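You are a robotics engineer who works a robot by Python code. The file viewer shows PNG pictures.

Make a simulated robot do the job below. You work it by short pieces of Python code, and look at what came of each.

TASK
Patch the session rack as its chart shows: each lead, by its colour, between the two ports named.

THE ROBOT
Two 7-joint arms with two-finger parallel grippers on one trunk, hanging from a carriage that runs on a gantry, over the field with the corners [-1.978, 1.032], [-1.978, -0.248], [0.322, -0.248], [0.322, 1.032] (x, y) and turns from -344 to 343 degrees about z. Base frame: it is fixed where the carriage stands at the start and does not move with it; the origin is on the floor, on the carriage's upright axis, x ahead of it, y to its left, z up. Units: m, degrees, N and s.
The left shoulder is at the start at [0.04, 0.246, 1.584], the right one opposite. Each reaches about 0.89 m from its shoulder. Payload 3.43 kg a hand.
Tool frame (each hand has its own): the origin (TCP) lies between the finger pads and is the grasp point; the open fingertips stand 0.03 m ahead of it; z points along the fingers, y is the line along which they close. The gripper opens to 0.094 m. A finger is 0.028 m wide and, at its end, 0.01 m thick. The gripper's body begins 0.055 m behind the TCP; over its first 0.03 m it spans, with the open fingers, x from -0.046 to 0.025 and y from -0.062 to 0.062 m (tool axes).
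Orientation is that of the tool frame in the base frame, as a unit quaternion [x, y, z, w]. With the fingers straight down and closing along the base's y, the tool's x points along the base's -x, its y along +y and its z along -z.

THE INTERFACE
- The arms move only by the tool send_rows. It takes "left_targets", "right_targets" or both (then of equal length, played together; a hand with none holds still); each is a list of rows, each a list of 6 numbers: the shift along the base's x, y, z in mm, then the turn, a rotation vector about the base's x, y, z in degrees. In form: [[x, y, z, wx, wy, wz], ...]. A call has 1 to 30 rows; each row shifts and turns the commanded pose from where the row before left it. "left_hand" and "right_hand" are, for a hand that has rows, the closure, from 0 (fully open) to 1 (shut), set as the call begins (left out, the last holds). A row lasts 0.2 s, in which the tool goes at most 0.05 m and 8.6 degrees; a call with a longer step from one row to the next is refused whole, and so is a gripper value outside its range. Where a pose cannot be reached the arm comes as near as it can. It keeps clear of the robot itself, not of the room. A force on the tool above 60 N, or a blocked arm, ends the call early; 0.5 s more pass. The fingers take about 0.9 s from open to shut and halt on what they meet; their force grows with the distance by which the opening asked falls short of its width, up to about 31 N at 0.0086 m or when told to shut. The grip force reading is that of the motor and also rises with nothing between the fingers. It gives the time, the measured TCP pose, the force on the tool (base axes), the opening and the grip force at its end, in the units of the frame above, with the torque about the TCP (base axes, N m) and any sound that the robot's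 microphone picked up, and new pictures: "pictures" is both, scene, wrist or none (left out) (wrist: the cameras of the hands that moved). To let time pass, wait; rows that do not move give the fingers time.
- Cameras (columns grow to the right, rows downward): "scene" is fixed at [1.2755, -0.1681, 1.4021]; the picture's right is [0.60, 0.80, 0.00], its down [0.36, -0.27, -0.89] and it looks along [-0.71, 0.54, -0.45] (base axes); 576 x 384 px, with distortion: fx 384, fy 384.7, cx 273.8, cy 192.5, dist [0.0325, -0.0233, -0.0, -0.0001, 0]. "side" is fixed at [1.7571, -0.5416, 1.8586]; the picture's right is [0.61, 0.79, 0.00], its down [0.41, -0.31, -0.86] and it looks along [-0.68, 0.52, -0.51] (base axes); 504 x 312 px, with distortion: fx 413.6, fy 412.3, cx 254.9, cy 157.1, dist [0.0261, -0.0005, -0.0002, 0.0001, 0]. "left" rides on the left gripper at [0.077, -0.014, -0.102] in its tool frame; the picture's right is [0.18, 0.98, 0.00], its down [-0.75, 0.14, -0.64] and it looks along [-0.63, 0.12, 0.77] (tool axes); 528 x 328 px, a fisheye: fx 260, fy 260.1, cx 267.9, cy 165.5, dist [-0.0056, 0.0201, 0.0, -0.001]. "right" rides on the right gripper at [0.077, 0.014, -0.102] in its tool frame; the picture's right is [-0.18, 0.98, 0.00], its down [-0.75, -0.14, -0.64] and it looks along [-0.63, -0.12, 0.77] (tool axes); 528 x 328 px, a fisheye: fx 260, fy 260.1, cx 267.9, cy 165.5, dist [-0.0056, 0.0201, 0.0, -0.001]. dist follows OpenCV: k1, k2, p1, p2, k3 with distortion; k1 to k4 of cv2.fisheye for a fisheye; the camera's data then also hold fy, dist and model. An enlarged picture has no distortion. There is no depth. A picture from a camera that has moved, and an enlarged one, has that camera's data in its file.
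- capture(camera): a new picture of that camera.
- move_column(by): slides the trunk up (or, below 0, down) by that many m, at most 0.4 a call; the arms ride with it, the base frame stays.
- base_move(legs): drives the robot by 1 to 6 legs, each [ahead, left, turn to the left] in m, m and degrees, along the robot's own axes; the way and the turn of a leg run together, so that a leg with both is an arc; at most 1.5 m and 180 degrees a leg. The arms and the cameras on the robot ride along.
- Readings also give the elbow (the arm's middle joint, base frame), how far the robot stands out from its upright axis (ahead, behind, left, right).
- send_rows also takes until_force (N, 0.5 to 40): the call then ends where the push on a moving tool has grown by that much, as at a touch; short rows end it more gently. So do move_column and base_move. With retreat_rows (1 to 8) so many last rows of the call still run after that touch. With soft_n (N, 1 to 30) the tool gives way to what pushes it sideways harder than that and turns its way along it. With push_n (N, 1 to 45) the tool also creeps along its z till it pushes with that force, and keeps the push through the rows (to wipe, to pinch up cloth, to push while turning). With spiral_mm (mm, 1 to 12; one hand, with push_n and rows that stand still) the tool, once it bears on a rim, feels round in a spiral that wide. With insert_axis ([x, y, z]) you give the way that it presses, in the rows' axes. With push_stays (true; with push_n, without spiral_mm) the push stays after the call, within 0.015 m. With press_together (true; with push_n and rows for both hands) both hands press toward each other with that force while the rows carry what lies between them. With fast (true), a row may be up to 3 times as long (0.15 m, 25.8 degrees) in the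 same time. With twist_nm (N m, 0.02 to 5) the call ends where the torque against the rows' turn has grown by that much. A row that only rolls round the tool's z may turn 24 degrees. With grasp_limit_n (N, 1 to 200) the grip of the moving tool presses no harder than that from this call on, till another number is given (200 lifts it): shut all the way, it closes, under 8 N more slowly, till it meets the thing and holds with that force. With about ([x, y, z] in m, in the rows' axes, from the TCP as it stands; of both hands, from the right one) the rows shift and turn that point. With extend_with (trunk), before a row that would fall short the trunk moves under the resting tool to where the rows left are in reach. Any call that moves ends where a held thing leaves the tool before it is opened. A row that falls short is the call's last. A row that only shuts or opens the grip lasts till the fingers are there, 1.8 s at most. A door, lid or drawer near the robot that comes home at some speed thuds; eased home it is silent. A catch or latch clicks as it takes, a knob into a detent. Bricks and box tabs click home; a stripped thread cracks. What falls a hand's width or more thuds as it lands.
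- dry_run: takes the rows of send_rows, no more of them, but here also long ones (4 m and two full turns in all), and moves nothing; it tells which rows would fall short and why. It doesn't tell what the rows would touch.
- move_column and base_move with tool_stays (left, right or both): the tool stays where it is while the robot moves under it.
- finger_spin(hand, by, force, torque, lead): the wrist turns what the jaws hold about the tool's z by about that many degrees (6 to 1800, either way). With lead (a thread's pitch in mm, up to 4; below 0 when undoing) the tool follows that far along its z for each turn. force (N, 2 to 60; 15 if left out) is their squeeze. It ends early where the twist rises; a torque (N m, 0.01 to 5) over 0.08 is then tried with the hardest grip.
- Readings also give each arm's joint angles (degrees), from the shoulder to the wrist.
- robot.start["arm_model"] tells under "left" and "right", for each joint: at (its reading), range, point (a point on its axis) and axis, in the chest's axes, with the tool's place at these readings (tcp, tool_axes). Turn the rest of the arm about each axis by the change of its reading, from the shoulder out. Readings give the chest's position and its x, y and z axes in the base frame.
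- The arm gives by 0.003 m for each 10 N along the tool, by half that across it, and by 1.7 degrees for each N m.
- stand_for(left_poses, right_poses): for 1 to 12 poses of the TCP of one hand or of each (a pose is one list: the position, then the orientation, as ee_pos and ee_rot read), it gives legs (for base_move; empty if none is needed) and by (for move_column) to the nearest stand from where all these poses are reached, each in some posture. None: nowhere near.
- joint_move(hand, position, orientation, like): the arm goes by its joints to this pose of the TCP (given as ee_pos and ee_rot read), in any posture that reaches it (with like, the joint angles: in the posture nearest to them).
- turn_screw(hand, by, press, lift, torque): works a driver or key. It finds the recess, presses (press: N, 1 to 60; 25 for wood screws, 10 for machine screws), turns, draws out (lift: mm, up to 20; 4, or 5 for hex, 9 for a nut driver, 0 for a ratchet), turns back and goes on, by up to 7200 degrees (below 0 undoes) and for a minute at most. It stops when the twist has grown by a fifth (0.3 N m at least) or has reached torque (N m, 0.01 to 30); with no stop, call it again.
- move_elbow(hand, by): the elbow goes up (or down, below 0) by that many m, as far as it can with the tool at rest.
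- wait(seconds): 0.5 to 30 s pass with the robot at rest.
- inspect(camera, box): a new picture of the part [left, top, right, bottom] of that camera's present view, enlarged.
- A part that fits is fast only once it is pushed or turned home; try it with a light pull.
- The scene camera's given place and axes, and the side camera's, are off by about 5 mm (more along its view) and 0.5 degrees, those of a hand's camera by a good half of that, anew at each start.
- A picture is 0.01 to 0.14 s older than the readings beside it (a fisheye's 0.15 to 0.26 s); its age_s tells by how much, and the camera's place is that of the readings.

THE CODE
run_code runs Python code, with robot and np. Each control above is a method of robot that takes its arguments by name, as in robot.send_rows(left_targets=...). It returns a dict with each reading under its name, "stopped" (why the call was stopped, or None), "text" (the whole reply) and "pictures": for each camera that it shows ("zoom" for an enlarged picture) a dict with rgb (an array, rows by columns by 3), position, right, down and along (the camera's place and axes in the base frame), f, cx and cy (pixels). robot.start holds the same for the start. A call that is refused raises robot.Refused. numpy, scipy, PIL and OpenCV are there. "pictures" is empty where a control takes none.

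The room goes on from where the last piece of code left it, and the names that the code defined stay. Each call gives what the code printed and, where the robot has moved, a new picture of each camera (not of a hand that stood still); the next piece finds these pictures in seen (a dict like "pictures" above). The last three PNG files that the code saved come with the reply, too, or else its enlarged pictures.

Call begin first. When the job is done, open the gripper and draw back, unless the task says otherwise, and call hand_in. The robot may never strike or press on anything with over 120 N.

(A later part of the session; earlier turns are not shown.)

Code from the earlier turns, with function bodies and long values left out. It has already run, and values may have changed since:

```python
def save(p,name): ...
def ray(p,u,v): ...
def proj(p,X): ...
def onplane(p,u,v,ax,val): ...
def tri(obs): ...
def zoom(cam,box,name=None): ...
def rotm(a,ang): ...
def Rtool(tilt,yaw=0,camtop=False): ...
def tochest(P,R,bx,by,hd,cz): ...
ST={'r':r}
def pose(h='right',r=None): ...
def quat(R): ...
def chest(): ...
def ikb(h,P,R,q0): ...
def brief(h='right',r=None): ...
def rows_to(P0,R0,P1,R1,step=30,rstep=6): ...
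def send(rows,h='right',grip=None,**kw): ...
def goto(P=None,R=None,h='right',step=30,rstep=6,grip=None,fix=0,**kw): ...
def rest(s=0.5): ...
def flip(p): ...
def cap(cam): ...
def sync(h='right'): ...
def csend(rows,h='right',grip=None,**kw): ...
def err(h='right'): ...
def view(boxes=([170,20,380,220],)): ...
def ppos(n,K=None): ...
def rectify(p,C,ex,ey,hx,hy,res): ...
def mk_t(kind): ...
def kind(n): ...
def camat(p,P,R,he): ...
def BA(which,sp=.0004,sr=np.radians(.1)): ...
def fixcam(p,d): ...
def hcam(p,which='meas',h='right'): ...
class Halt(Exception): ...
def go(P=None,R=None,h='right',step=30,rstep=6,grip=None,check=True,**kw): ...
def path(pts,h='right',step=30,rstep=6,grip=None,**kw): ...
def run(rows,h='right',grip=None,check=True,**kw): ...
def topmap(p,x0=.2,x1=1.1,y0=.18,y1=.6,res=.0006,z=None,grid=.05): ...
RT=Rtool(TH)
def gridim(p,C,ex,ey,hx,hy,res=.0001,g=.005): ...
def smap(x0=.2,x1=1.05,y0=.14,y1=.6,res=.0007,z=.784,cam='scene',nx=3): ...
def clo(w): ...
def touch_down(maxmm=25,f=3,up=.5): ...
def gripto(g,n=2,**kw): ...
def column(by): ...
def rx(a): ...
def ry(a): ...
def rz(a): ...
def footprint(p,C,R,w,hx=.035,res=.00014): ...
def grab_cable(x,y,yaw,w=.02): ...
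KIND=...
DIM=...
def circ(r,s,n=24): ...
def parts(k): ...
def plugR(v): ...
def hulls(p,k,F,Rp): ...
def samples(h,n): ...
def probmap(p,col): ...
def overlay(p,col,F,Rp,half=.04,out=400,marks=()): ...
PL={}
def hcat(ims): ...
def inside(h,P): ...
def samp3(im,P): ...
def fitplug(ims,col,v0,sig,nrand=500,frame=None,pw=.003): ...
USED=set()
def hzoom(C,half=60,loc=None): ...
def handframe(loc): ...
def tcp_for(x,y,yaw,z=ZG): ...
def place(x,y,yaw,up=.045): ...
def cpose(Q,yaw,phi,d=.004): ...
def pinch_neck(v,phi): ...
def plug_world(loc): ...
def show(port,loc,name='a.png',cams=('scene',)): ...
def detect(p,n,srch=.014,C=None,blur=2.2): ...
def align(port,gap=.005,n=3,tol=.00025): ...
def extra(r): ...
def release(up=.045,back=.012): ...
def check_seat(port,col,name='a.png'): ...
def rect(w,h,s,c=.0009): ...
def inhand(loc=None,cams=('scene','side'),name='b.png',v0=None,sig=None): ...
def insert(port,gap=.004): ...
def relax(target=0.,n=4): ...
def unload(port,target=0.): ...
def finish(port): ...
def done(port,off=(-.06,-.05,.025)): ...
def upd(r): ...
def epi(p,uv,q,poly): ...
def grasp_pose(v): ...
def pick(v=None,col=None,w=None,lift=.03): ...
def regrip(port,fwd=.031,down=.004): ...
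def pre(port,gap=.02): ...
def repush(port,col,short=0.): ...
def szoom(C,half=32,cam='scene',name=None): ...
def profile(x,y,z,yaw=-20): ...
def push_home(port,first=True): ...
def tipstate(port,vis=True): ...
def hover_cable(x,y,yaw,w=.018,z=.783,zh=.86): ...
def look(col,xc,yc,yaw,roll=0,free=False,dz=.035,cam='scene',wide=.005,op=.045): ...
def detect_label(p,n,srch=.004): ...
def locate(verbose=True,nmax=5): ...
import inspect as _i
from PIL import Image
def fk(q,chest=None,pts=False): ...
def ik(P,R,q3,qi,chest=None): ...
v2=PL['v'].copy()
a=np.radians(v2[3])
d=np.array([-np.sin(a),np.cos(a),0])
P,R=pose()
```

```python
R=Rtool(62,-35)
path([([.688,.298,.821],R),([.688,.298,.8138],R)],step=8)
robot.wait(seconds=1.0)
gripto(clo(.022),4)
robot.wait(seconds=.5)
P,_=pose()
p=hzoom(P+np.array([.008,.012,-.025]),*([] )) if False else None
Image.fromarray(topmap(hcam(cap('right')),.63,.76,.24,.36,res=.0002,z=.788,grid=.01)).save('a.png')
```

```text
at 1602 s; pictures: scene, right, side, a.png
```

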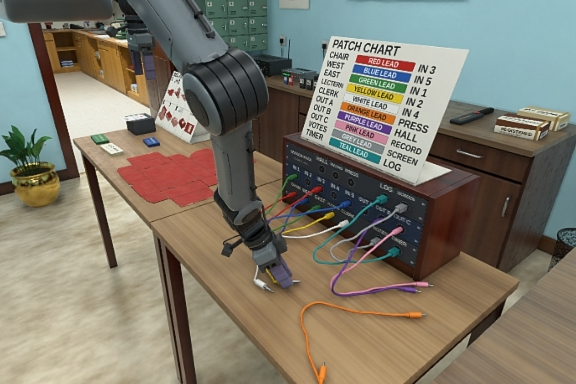

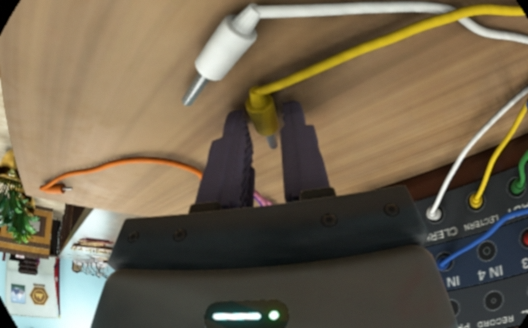

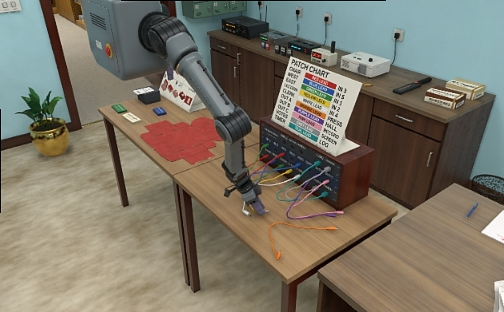

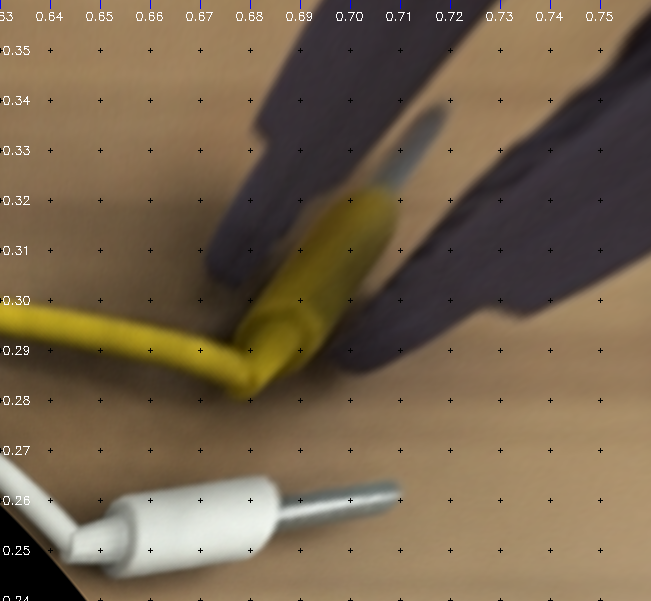

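```python
go([.688,.298,.845],R,step=8)
v,s=look('yellow',.6945,.3035,-35,op=.03)
```

```text
yellow front [  0.6986   0.3129   0.7874 -35.0317   0.3402   0.    ] score 2.31 q [15.0, 55.3, -86.6, 90.3, 9.4, -50.5, 114.9]
at 1606 s; pictures: scene, right, side, a.png
```

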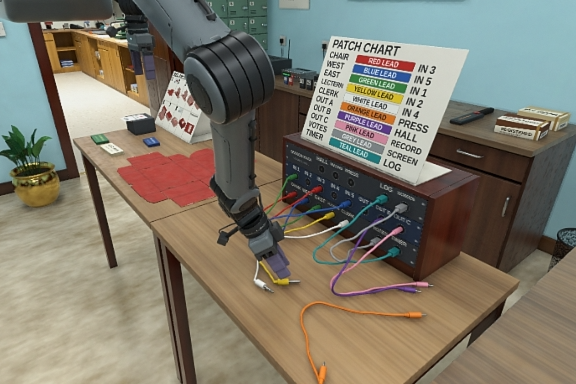

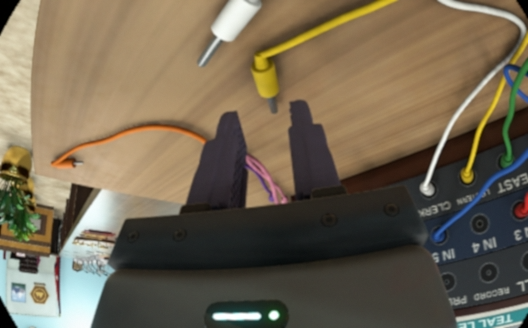

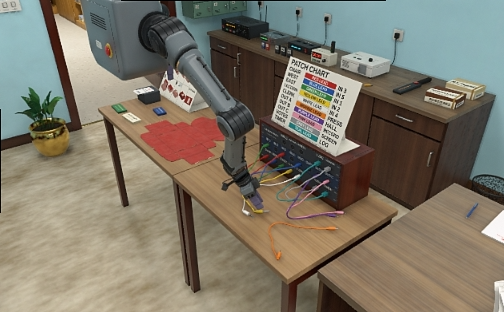

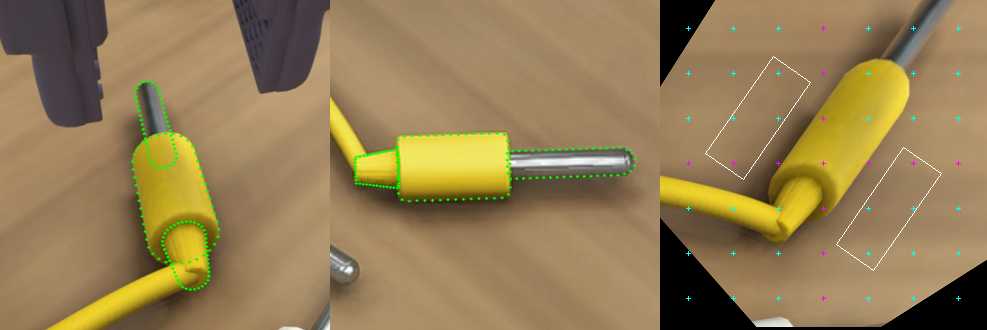

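```python
pick(w=.025)
path([([.66,.31,.93],Rtool(62,-25)),([.60,.36,1.01],Rtool(62,-10)),([.52,.40,1.02],RT)],step=16); brief()
profile(.50,.42,1.01,0)
```

```text
STOPPED: stopped in row 7 (right hand): the force on the tool changed
touch 0.8134
t 1612.3 pos [0.6828, 0.2898, 0.8136] F [-0.1, -0.3, 0.2] M [-0.02, -0.01, 0.01] w 0.0133 gf 30.9 q [13.9, 49.9, -86.7, 81.8, 10.8, -47.1, 114.3] elb [0.7966, 0.1071, 1.2824]
t 1617.9 pos [0.518, 0.4003, 1.0202] F [0.1, 0.0, -0.4] M [-0.01, 0.0, -0.01] w 0.0133 gf 31.0 q [29.5, 53.4, -73.2, 114.6, -29.9, -59.3, 106.4] elb [0.8069, 0.1682, 1.3262]
loc ['IN1*', 'PRESS', 'CHAIR*', 'IN5*', 'OUTA'] [-0.01 -0.48  0.07] res 0.04
in hand [  0.08  27.59 -26.18] [-0.   0.3  0. ] score 1.63
at 1619 s; pictures: scene, right, side, b.png
```

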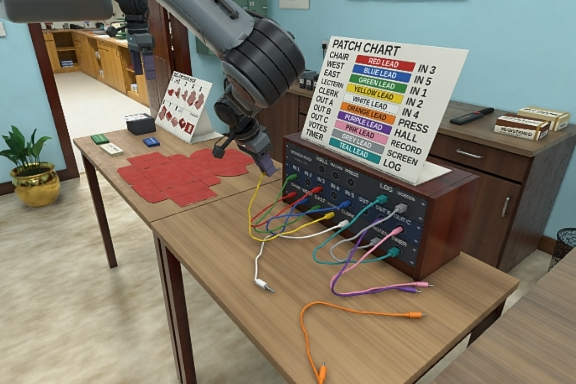

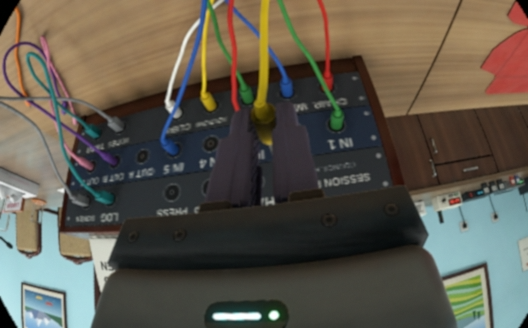

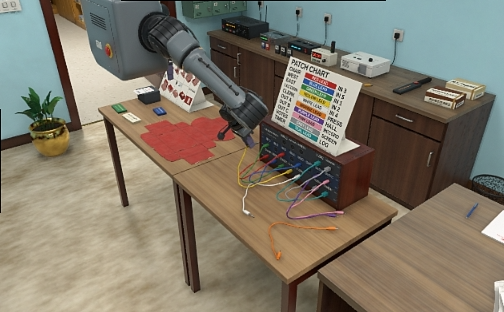

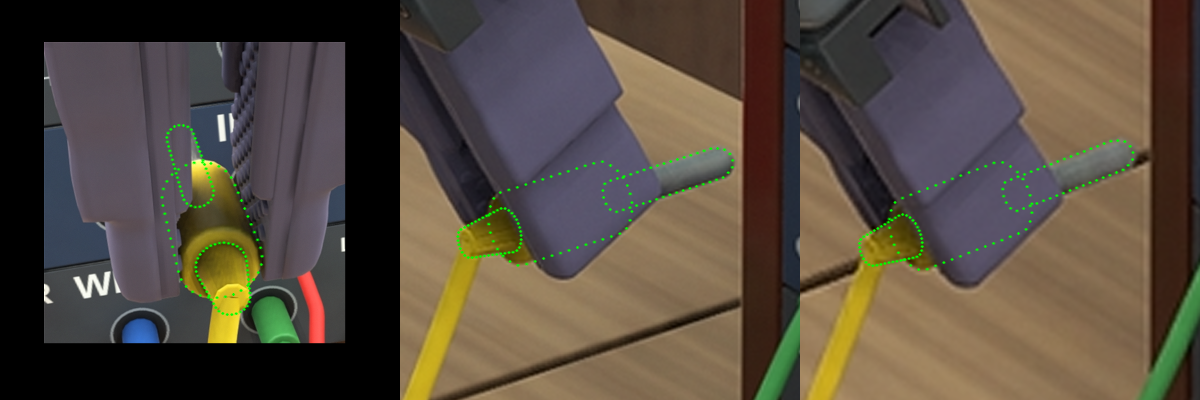

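```python
Pp,Rp=pre('IN2',.015)
path([([Pp[0],Pp[1],.99],RT),(Pp,Rp)],step=10); brief()
```

```text
t 1623.2 pos [0.4809, 0.4916, 0.9266] F [0.8, -0.7, -0.7] M [-0.01, 0.02, 0.02] w 0.0133 gf 31.4 q [35.4, 35.3, -78.7, 83.9, -21.3, -48.9, 96.8] elb [0.7251, 0.2229, 1.2821]
at 1623 s; pictures: scene, right, side
```

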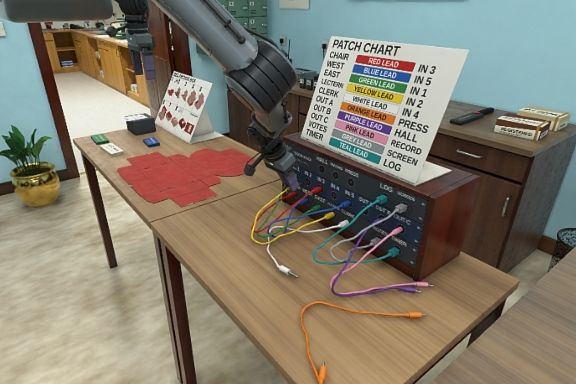

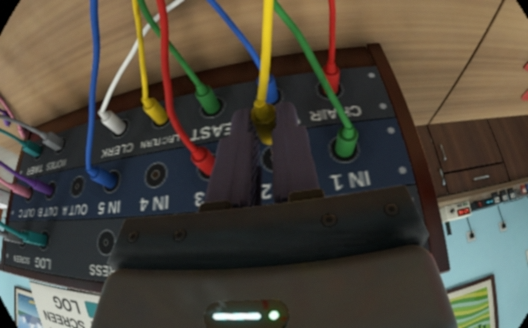

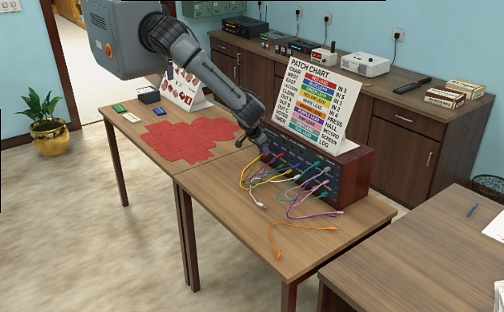

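```python
insert('IN2')
```

```text
loc ['IN1*', 'IN4', 'CHAIR*', 'IN4*', 'LECTERN*'] [-0.32 -0.35  0.18] res 0.02
tip-port [-2.07 -6.43  0.38] rot [ 0.18 -0.37  0.14]
loc ['IN1*', 'IN4', 'CHAIR*', 'IN4*', 'LECTERN*'] [ 0.39 -0.15  1.2 ] res 0.01
tip-port [-0.17 -3.53 -0.29] rot [ 0.18 -0.38  0.16]
(-0.3,5.6,0.3|1,0,-1) (-0.2,11.3,0.0|-1,-2,1) (-0.2,18.1,0.0|-2,-6,2) (-0.2,19.1,-0.0|-2,-8,1) unloaded [-1.71, 0.46, 1.55]
(-0.1,19.0,0.1|-2,1,1) regripped: h [  0.2  30.9 -20.4] [0.36, 0.2, 0.21] 0.0136
(0.1,19.0,-0.4|0,0,0) (0.1,19.0,-0.3|0,-2,-1) (0.0,19.0,-0.4|1,-8,1) (0.0,19.7,-0.3|0,-11,1) (-0.0,20.1,-0.4|1,-13,-0) (-0.0,22.2,-0.4|-0,-11,-3) (-0.1,24.6,-0.5|-0,-11,-3) (-0.1,26.4,-0.5|-1,-12,-5) (-0.1,28.0,-0.5|-2,-13,-5) HEARD snap
(-0.1,30.0,-0.5|-1,-13,-5) (-0.1,30.1,-0.6|-1,-18,-4) snap True depth 30.1 of 30
unloaded [-0.56, 2.35, 0.95]
(-0.1,30.2,-0.3|-0,3,1) unloaded [-0.45, 0.12, 0.25]
at 1659 s; pictures: scene, right, side, 4342_zoom.png, 4343_zoom.png, 4344_zoom.png
```

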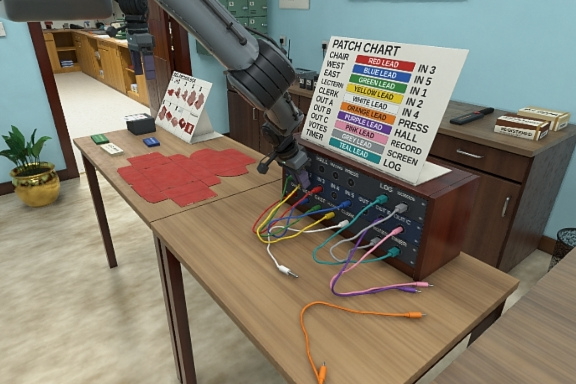

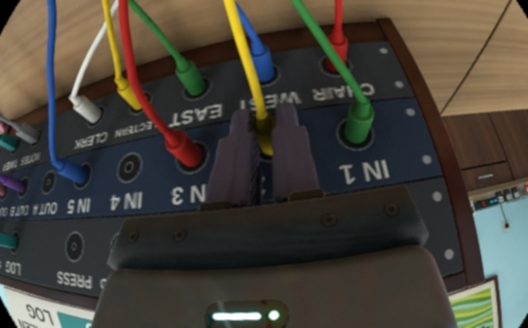

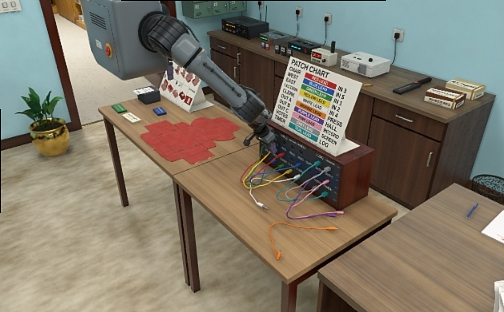

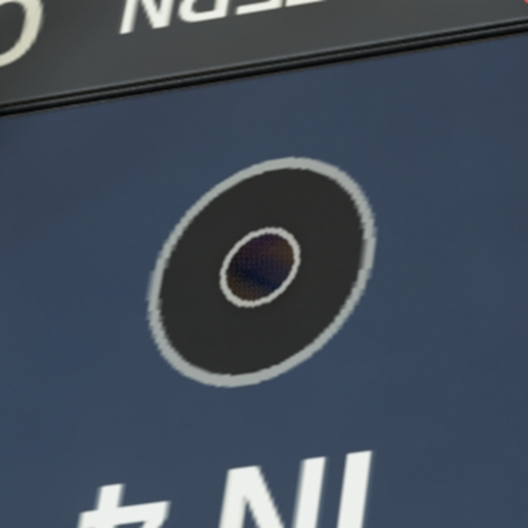

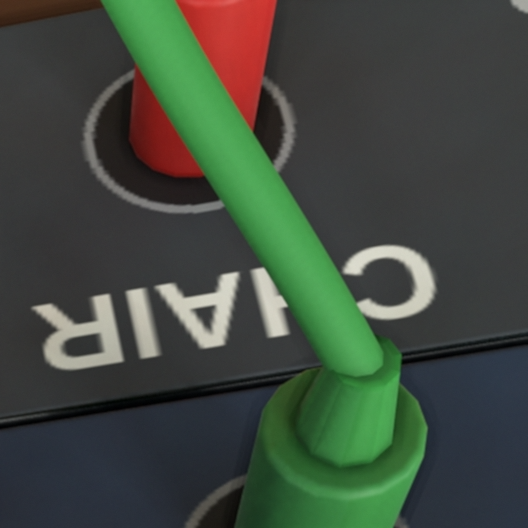

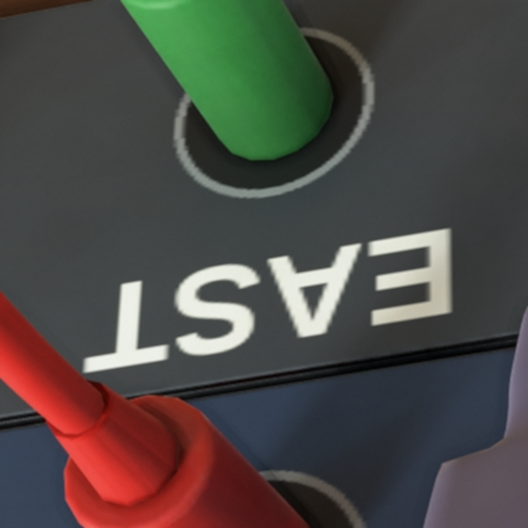

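```python
done('IN2',(-.06,-.05,.055))
go([.42,.42,1.04],RT)
Image.fromarray(smap(.2,1.05,.14,.6,nx=3,cam='scene',res=.0007)).save('b.png')
```

```text
IN2 yellow front face - port [ 0.02  0.07 -0.03] [-0.1  0.4  0. ] score 2.82
at 1664 s; pictures: scene, right, side, a.png, b.png
```

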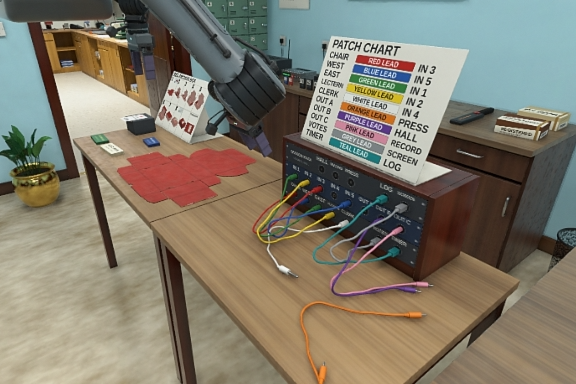

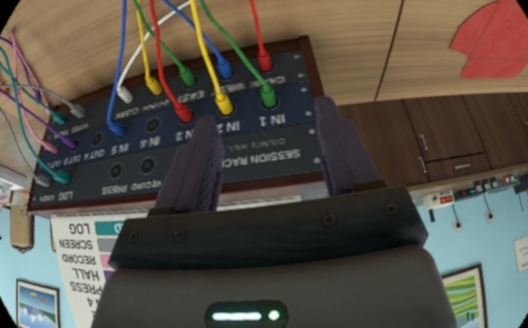

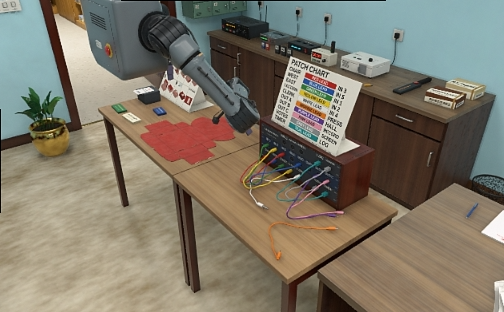

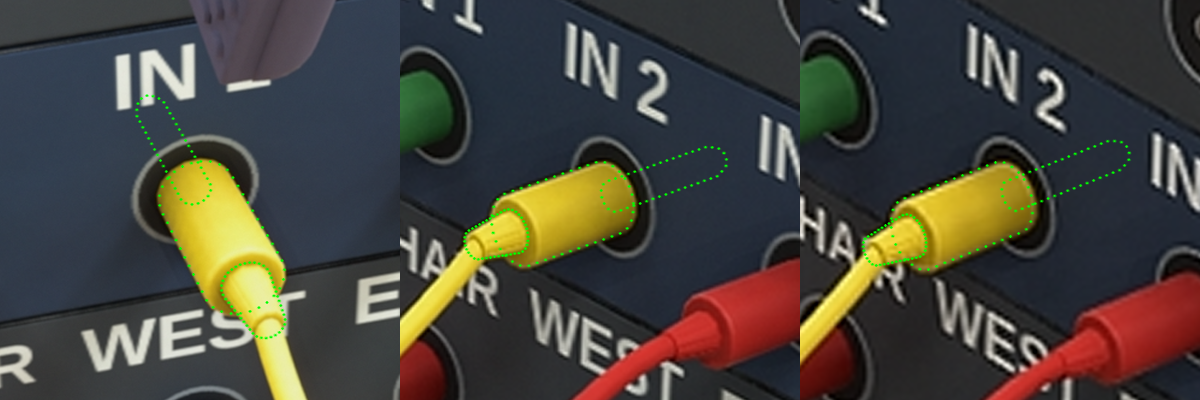

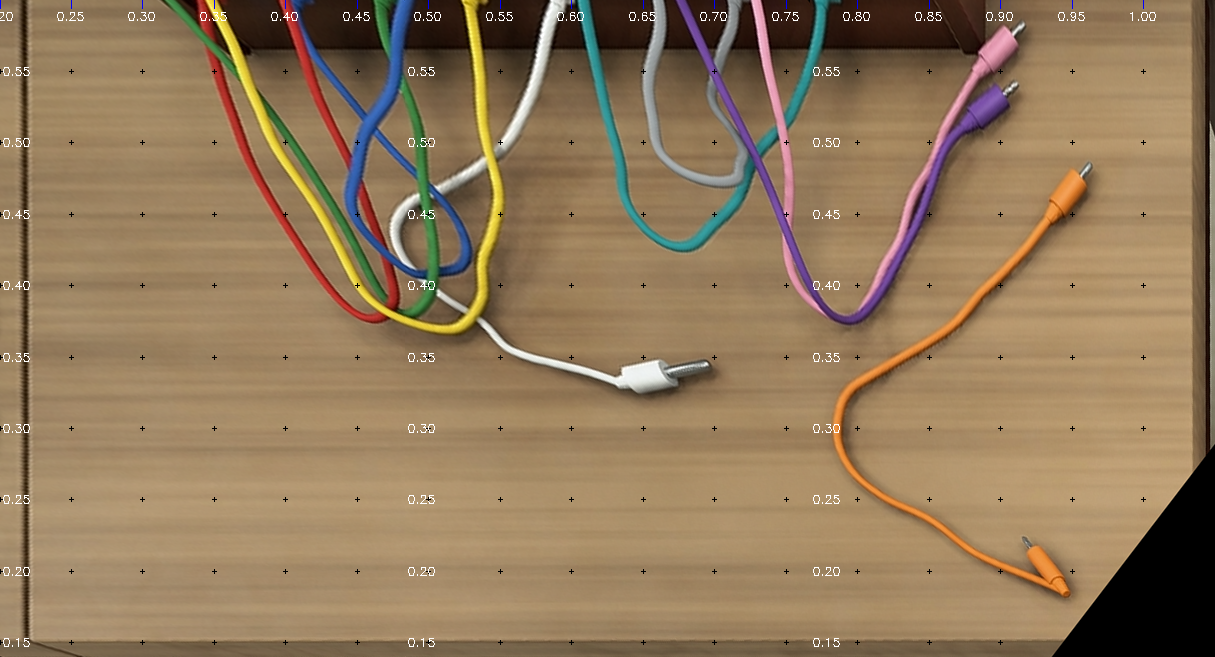

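```python
go([.58,.28,1.02],Rtool(62,-40)); brief()
go([.62,.30,.96],Rtool(62,-80)); brief()
v,s=look('white',.657,.334,-80,op=.035)
```

```text
t 1666.4 pos [0.5785, 0.2785, 1.0221] F [-0.4, 0.3, 0.8] M [0.0, 0.02, -0.02] w 0.0599 gf 0.1 q [0.9, 54.0, -51.6, 125.4, -43.1, -84.3, 146.0] elb [0.8167, 0.0689, 1.2971]
t 1668.2 pos [0.619, 0.2982, 0.9595] F [0.2, 0.1, -0.6] M [-0.01, -0.01, 0.01] w 0.0599 gf 0.1 q [-11.6, 35.0, -28.4, 107.9, -28.8, -92.4, 144.6] elb [0.7411, 0.0151, 1.2337]
white front [  0.6723   0.3351   0.7886 -78.1165  -0.281    0.    ] score 2.29 q [4.5, 35.2, -48.8, 81.2, -18.6, -74.4, 146.2]
at 1671 s; pictures: scene, right, side, a.png
```

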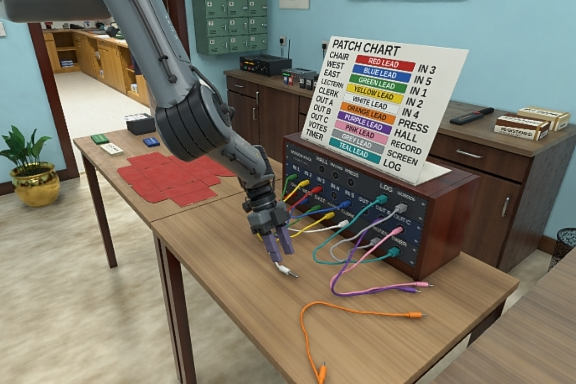

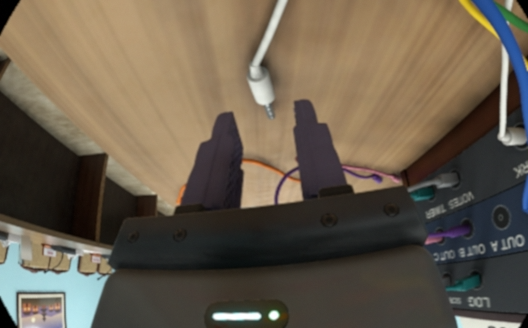

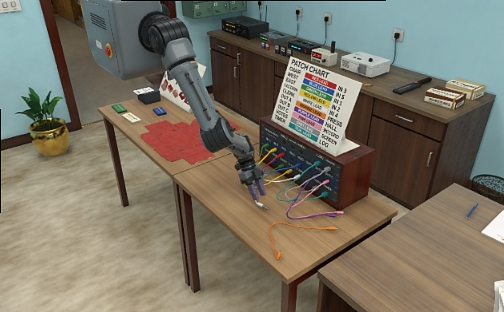

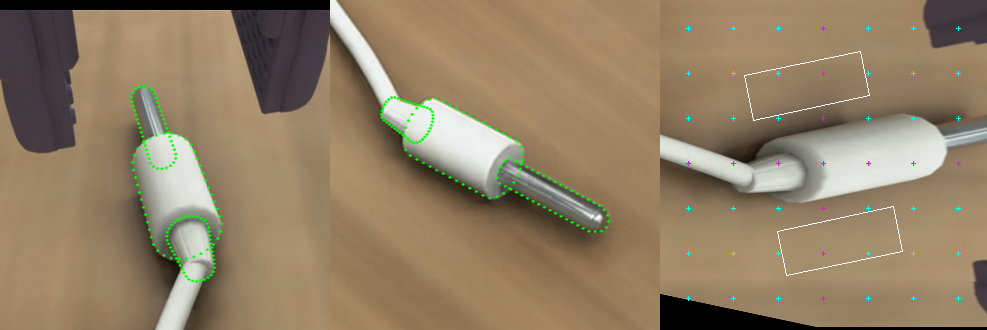

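```python
pick(w=.028)
path([([.68,.26,.86],Rtool(62,-70)),([.67,.25,.93],Rtool(62,-40)),([.63,.29,.98],RT)],step=14); brief()
profile(.62,.31,.98,0)
```

```text
STOPPED: stopped in row 7 (right hand): the force on the tool changed
touch 0.8124
t 1677.6 pos [0.6425, 0.3283, 0.8135] F [-0.3, 0.2, -0.1] M [-0.02, 0.01, 0.02] w 0.0136 gf 30.9 q [7.9, 33.3, -56.2, 72.6, -12.9, -68.3, 144.4] elb [0.7207, 0.1084, 1.2264]
t 1683.0 pos [0.6301, 0.2892, 0.981] F [-0.1, 0.2, 0.3] M [-0.03, -0.03, 0.02] w 0.0136 gf 30.9 q [24.8, 72.4, -94.8, 119.0, 11.4, -46.5, 83.7] elb [0.8708, 0.1014, 1.3993]
loc ['IN2*', 'EAST*', 'IN1*', 'WEST*', 'CHAIR*'] [ 0.1  -0.13  0.84] res 0.03
in hand [ -0.13  29.31 -26.41] [-0.2  1.   0. ] score 0.81
at 1684 s; pictures: scene, right, side, b.png
```

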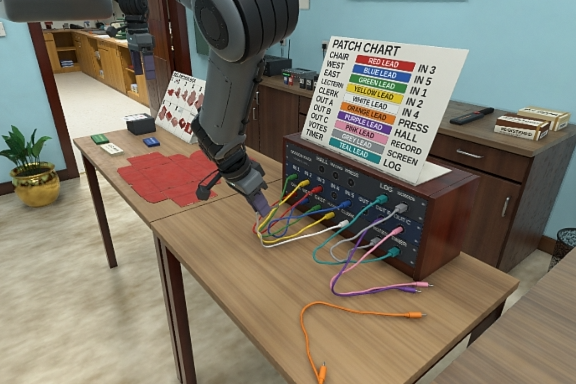

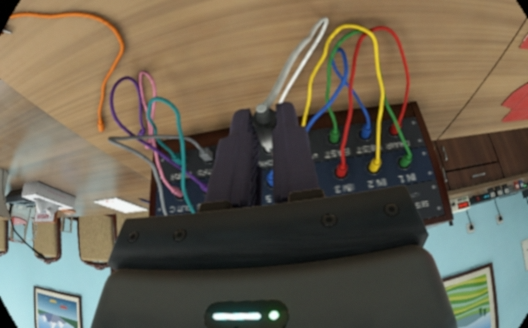

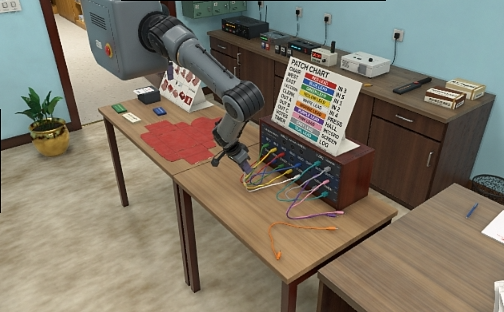

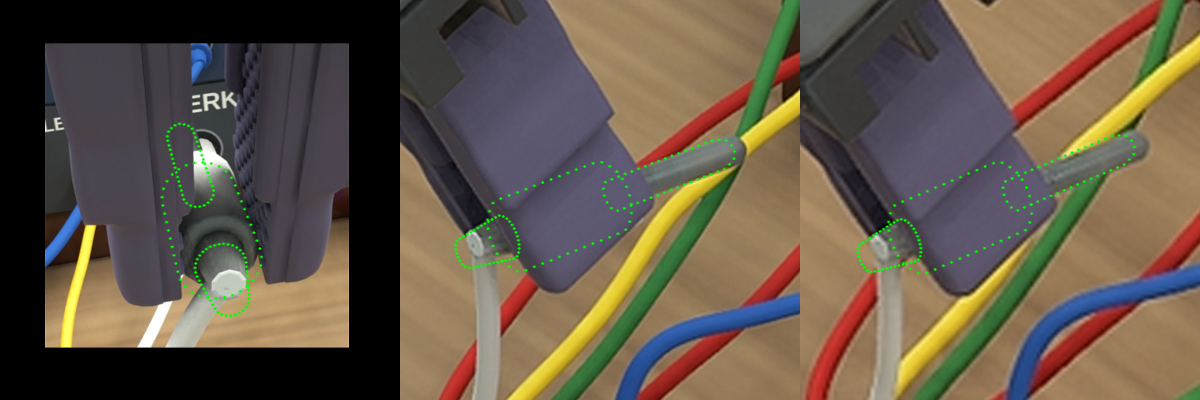

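```python
profile(.60,.28,1.045,0); brief()
```

```text
loc ['HALL', 'IN3*', 'IN2*', 'IN1*', 'EAST*'] [ 0.42 -0.12  0.12] res 0.02
in hand [ -0.    26.91 -26.73] [-0.   1.3  0. ] score 0.81
t 1686.7 pos [0.5994, 0.2513, 1.0457] F [0.3, 0.7, 0.3] M [0.01, 0.0, 0.0] w 0.0136 gf 31.4 q [21.4, 77.2, -96.2, 134.0, 22.8, -55.3, 73.1] elb [0.8793, 0.0853, 1.4196]
at 1687 s; pictures: scene, right, side, b.png
```

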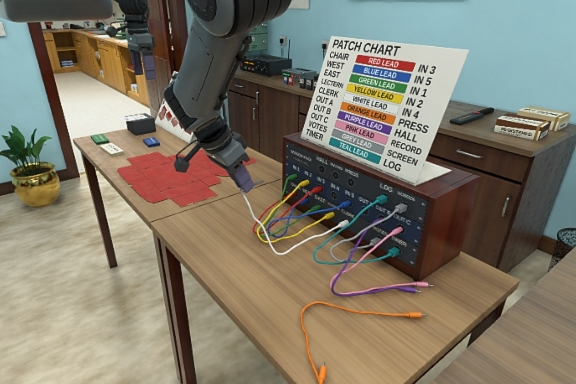

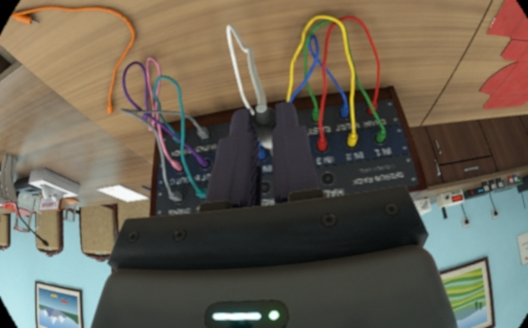

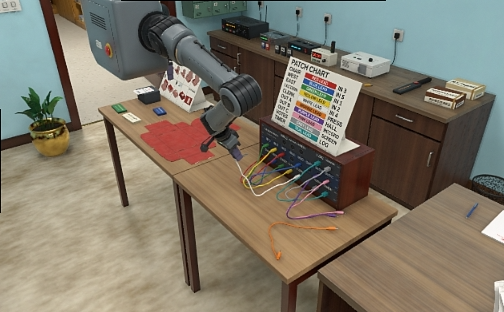

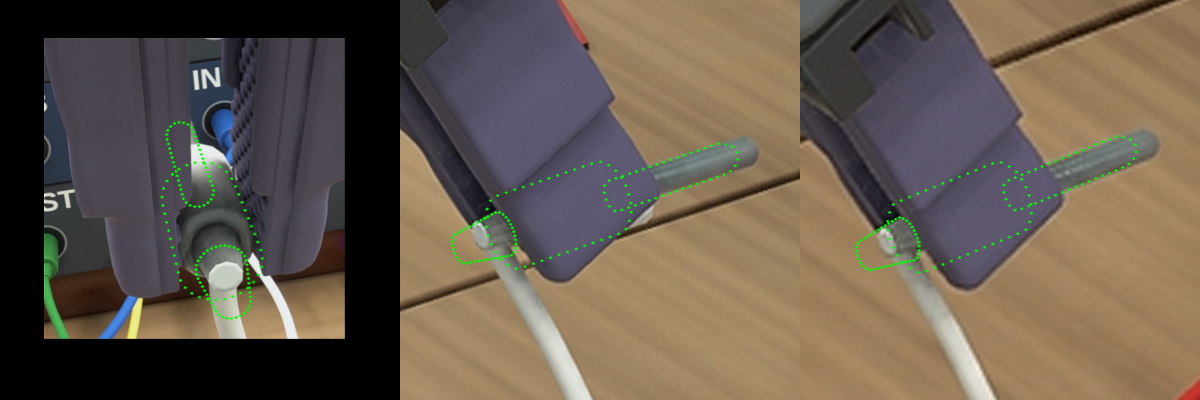

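```python
print(PL['h'])
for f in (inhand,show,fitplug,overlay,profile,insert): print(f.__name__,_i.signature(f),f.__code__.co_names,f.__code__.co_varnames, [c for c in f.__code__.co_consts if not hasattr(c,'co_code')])
print(len(PL['hims']),type(PL['hims'][0]))
```

```text
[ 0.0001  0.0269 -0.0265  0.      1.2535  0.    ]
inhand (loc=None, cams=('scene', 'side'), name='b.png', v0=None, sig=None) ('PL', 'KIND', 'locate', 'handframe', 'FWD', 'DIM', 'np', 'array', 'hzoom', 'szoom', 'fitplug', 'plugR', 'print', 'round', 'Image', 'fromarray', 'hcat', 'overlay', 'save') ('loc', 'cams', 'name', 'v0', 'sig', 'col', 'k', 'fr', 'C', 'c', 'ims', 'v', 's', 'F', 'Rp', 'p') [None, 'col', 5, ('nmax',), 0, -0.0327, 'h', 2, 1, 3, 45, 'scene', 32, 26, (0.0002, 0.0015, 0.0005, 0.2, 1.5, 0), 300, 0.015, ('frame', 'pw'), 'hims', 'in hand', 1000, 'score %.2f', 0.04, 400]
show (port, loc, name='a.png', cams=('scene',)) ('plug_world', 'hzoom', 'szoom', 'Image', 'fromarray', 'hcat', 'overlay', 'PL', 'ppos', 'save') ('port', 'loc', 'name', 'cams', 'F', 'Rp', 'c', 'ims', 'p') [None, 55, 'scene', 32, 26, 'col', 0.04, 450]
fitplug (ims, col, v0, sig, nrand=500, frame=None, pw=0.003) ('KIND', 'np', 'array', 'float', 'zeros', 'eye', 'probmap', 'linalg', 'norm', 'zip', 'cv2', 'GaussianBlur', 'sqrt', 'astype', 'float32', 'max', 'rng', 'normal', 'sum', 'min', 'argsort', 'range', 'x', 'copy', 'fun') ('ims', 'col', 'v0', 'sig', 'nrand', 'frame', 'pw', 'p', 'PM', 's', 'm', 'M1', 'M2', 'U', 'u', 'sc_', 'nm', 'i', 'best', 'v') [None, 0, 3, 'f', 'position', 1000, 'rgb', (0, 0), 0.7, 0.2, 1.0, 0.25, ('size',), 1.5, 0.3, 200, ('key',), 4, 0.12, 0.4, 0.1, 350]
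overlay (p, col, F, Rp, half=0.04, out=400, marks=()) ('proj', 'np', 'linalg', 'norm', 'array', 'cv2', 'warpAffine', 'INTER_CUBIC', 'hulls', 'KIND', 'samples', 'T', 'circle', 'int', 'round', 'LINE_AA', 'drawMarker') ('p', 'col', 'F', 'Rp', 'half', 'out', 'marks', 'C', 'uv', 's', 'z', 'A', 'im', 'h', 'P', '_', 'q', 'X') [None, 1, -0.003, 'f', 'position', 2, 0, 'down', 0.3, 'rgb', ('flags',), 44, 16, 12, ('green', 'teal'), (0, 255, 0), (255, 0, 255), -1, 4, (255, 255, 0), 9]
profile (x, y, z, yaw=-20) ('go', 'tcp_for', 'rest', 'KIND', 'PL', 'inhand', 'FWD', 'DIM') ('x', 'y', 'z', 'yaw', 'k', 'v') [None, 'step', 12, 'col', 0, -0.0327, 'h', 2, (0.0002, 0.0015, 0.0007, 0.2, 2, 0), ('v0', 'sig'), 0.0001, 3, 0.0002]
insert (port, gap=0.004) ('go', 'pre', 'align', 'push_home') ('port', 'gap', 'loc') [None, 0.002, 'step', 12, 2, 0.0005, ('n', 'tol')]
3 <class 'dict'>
at 1687 s; pictures: none, as the robot has not moved
```

```python
inhand(v0=np.array([0,.0322,-.0262,0,.3,0]),sig=(.0001,.0004,.0003,.1,.5,0))
```

```text
loc ['HALL', 'IN3*', 'IN2*', 'IN1*', 'EAST*'] [ 0.42 -0.12  0.12] res 0.02
in hand [  0.09  32.43 -26.21] [0.  0.1 0. ] score 1.15
at 1687 s; pictures: b.png
```

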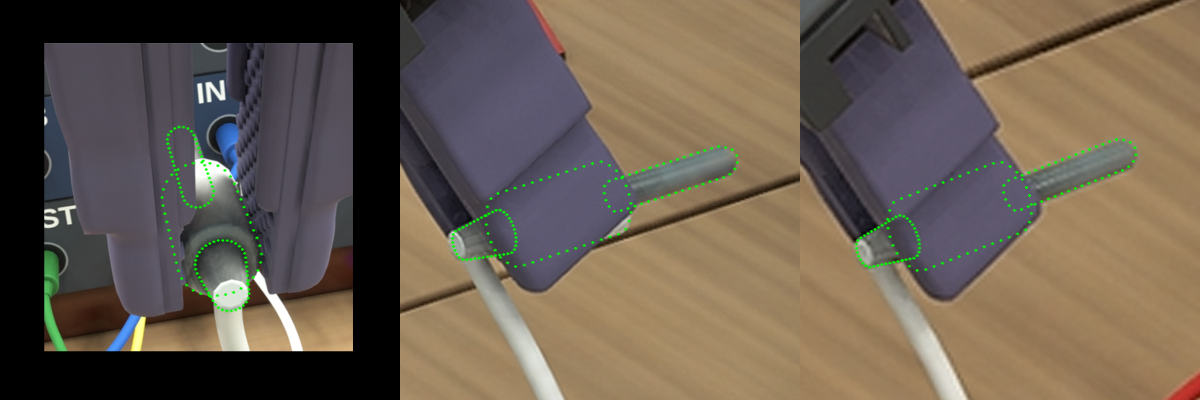

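```python
Pp,Rp=pre('IN4',.012)
path([([.62,.40,1.02],RT),([Pp[0],Pp[1],.985],RT),(Pp,Rp)],step=12); brief()
```

```text
t 1692.6 pos [0.5937, 0.4901, 0.9276] F [1.2, 0.3, -0.5] M [-0.02, -0.01, -0.02] w 0.0136 gf 30.7 q [39.8, 48.2, -86.0, 85.6, -18.5, -36.8, 98.8] elb [0.7905, 0.2112, 1.3276]
at 1693 s; pictures: scene, right, side
```

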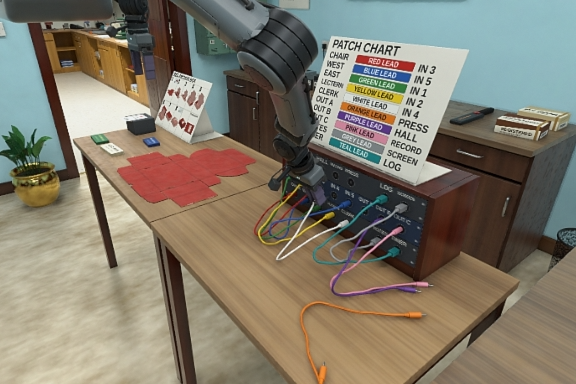

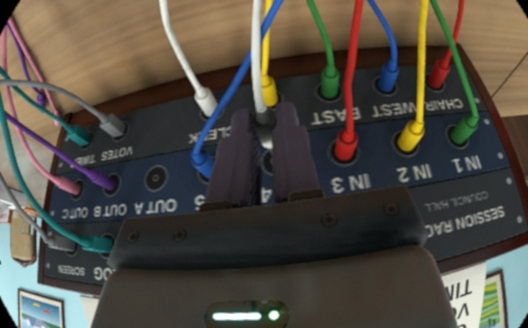

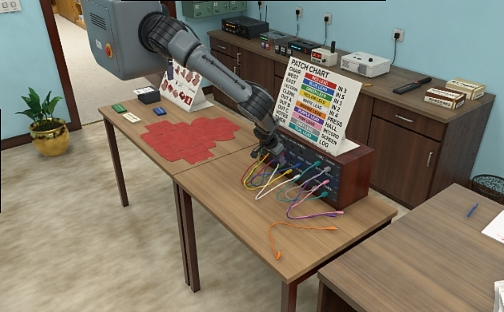

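```python
insert('IN4')
```

```text
loc ['IN3*', 'IN2*', 'OUTA', 'EAST*', 'WEST*'] [-0.32  0.59  0.62] res 0.03
tip-port [-1.27 -5.99  0.65] rot [ 0.16 -0.12  0.21]
loc ['IN3*', 'IN2*', 'OUTA', 'EAST*', 'OUTA*'] [-0.44 -1.01  0.1 ] res 0.02
tip-port [-0.21 -4.49 -0.45] rot [ 0.17 -0.11  0.22]
(-0.2,3.7,-0.2|0,-1,-2) (-0.3,11.4,-0.6|-1,-2,-3) (-0.1,17.4,-0.4|-2,-4,-3) (-0.1,18.9,-0.4|-1,-9,-1) unloaded [-0.53, -0.48, -0.77]
(-0.1,19.0,-0.3|-0,-0,-0) regripped: h [  0.1  30.4 -20.5] [-0.34, -0.31, 0.09] 0.0138
(0.1,19.0,-0.2|-0,0,-0) (0.1,19.0,-0.2|-1,-4,0) (0.1,19.2,-0.2|-0,-6,0) (0.0,19.6,-0.3|-0,-8,-1) (0.0,20.2,-0.3|-1,-11,0) (0.0,20.6,-0.3|-1,-14,-0) (0.0,20.8,-0.4|-1,-16,-1) (-0.0,23.4,-0.4|-1,-15,-3) (-0.0,24.7,-0.5|-1,-16,-5) (-0.0,27.3,-0.6|-1,-17,-4) (-0.1,28.3,-0.6|-1,-19,-5) HEARD snap
(-0.1,29.9,-0.7|-1,-19,-5) (-0.1,30.9,-0.7|-1,-21,-6) (-0.2,30.9,-0.9|-1,-25,-4) snap True depth 30.9 of 30
unloaded [-0.46, 3.28, 0.1]
(0.0,31.0,-0.4|-1,3,-0) unloaded [0.88, -0.4, 0.07]
at 1737 s; pictures: scene, right, side, 4628_zoom.png, 4629_zoom.png, 4630_zoom.png
```

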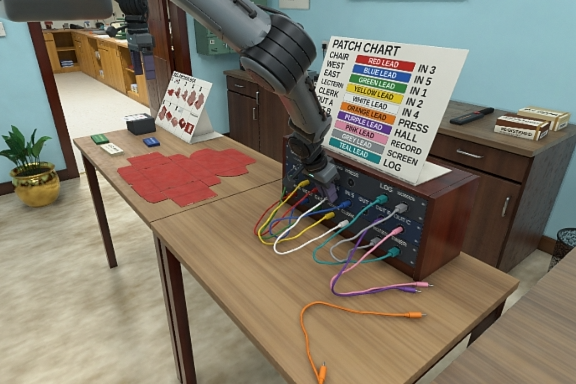

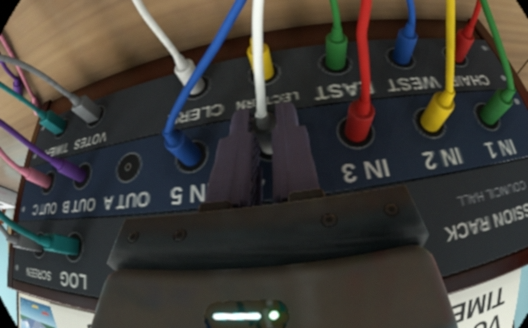

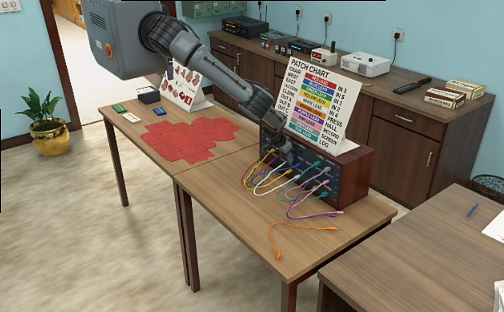

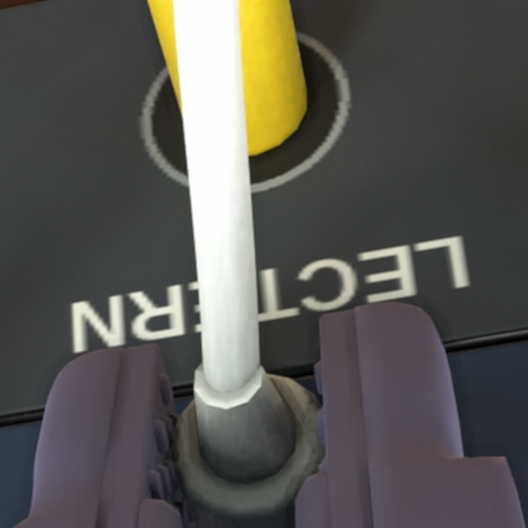

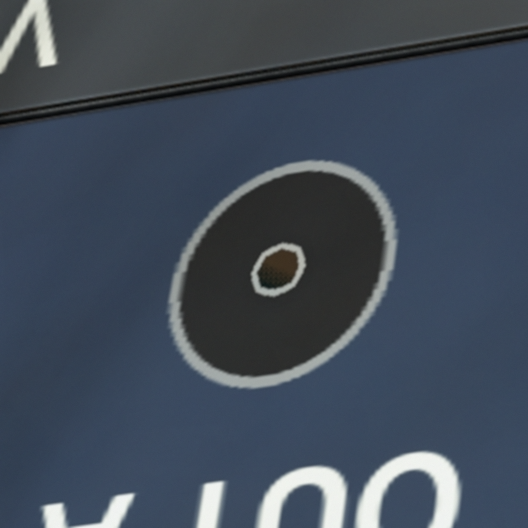

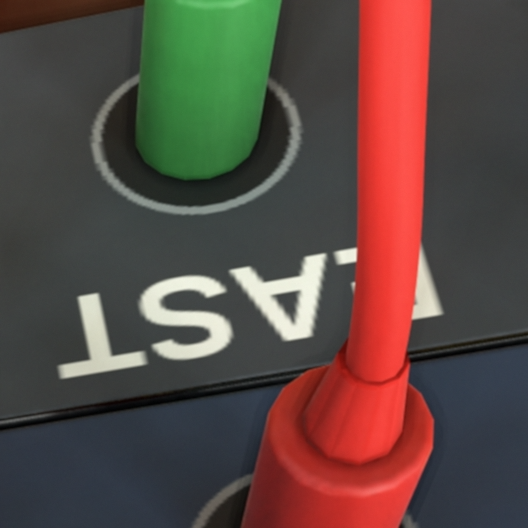

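```python
done('IN4',(-.06,-.05,.055))
go([.50,.42,1.04],RT)
Image.fromarray(smap(.45,1.05,.14,.62,nx=3,cam='scene',res=.0006)).save('b.png')
print(USED, DIM, KIND)
```

```text
IN4 white front face - port [0.01 0.41 0.23] [-0.5  0.4  0. ] score 3.50
{'IN2', 'IN3', 'VOTES', 'WEST', 'CLERK', 'IN1', 'IN5', 'SCREEN', 'IN4', 'EAST', 'OUTB', 'OUTC', 'LOG', 'LECTERN', 'TIMER', 'CHAIR'} {'big': {'w': 0.015, 'h': 0.015, 'pin': 0.03, 'rp': 0.003175}, 'small': {'w': 0.012, 'h': 0.012, 'pin': 0.014, 'rp': 0.00175}, 'usb': {'w': 0.016, 'h': 0.0128, 'pin': 0.012}} {'red': 'big', 'blue': 'big', 'green': 'big', 'yellow': 'big', 'white': 'big', 'orange': 'small', 'purple': 'small', 'pink': 'small', 'grey': 'usb', 'teal': 'usb'}
at 1743 s; pictures: scene, right, side, a.png, b.png
```

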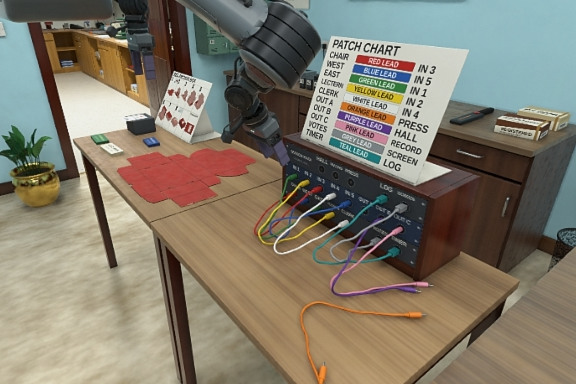

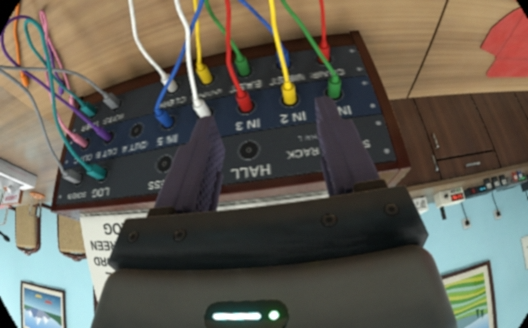

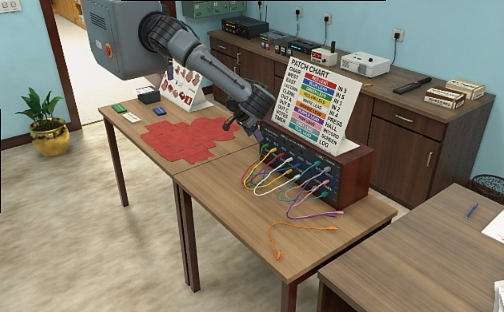

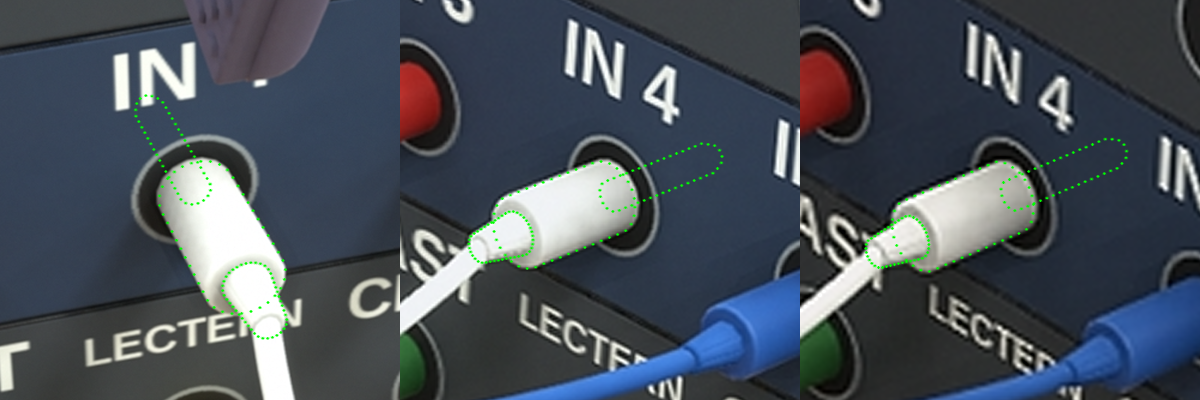

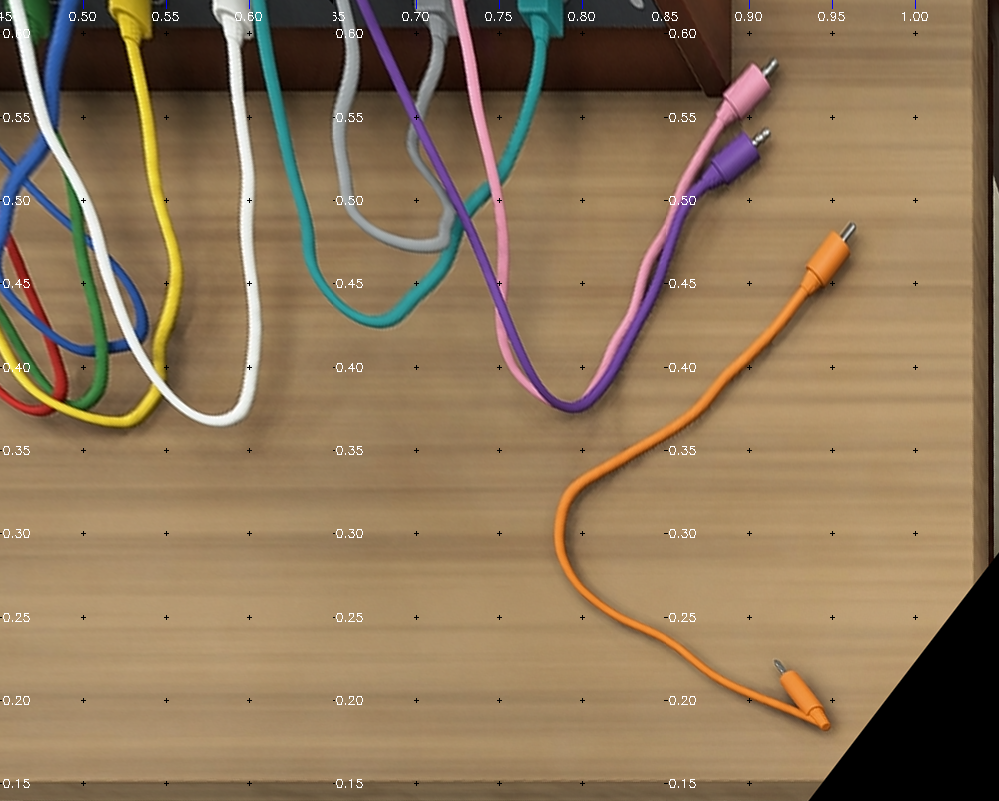

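```python
go([.62,.32,1.05],RT)
go([.80,.28,1.04],Rtool(62,-20))
print(ST['r']['chest position'])
upd(robot.move_column(by=1.39-ST['r']['chest position'][2],tool_stays='right'));sync();brief()
go([.92,.40,.97],Rtool(62,-35)); brief()
v,s=look('orange',.950,.464,-35,op=.035)
```

```text
[0.3104, 0.0021, 1.5193]
t 1749.5 pos [0.7994, 0.2782, 1.0415] F [0.4, -0.2, 0.0] M [-0.02, -0.01, 0.02] w 0.0595 gf 0.1 q [36.7, 113.8, -83.1, 136.9, -19.6, -30.8, 118.9] elb [0.8797, -0.0152, 1.4775]
t 1751.3 pos [0.9178, 0.3995, 0.9674] F [-0.2, 0.4, 0.1] M [-0.01, -0.01, -0.03] w 0.0595 gf 0.3 q [38.6, 91.1, -74.9, 100.6, -32.0, -23.7, 127.5] elb [0.8948, 0.0702, 1.3782]
orange front [  0.9574   0.4718   0.787  -37.4013   0.3997   0.    ] score 2.20 q [34.9, 70.4, -76.0, 71.4, -23.3, -18.1, 117.8]
at 1754 s; pictures: scene, right, left, side, a.png
```

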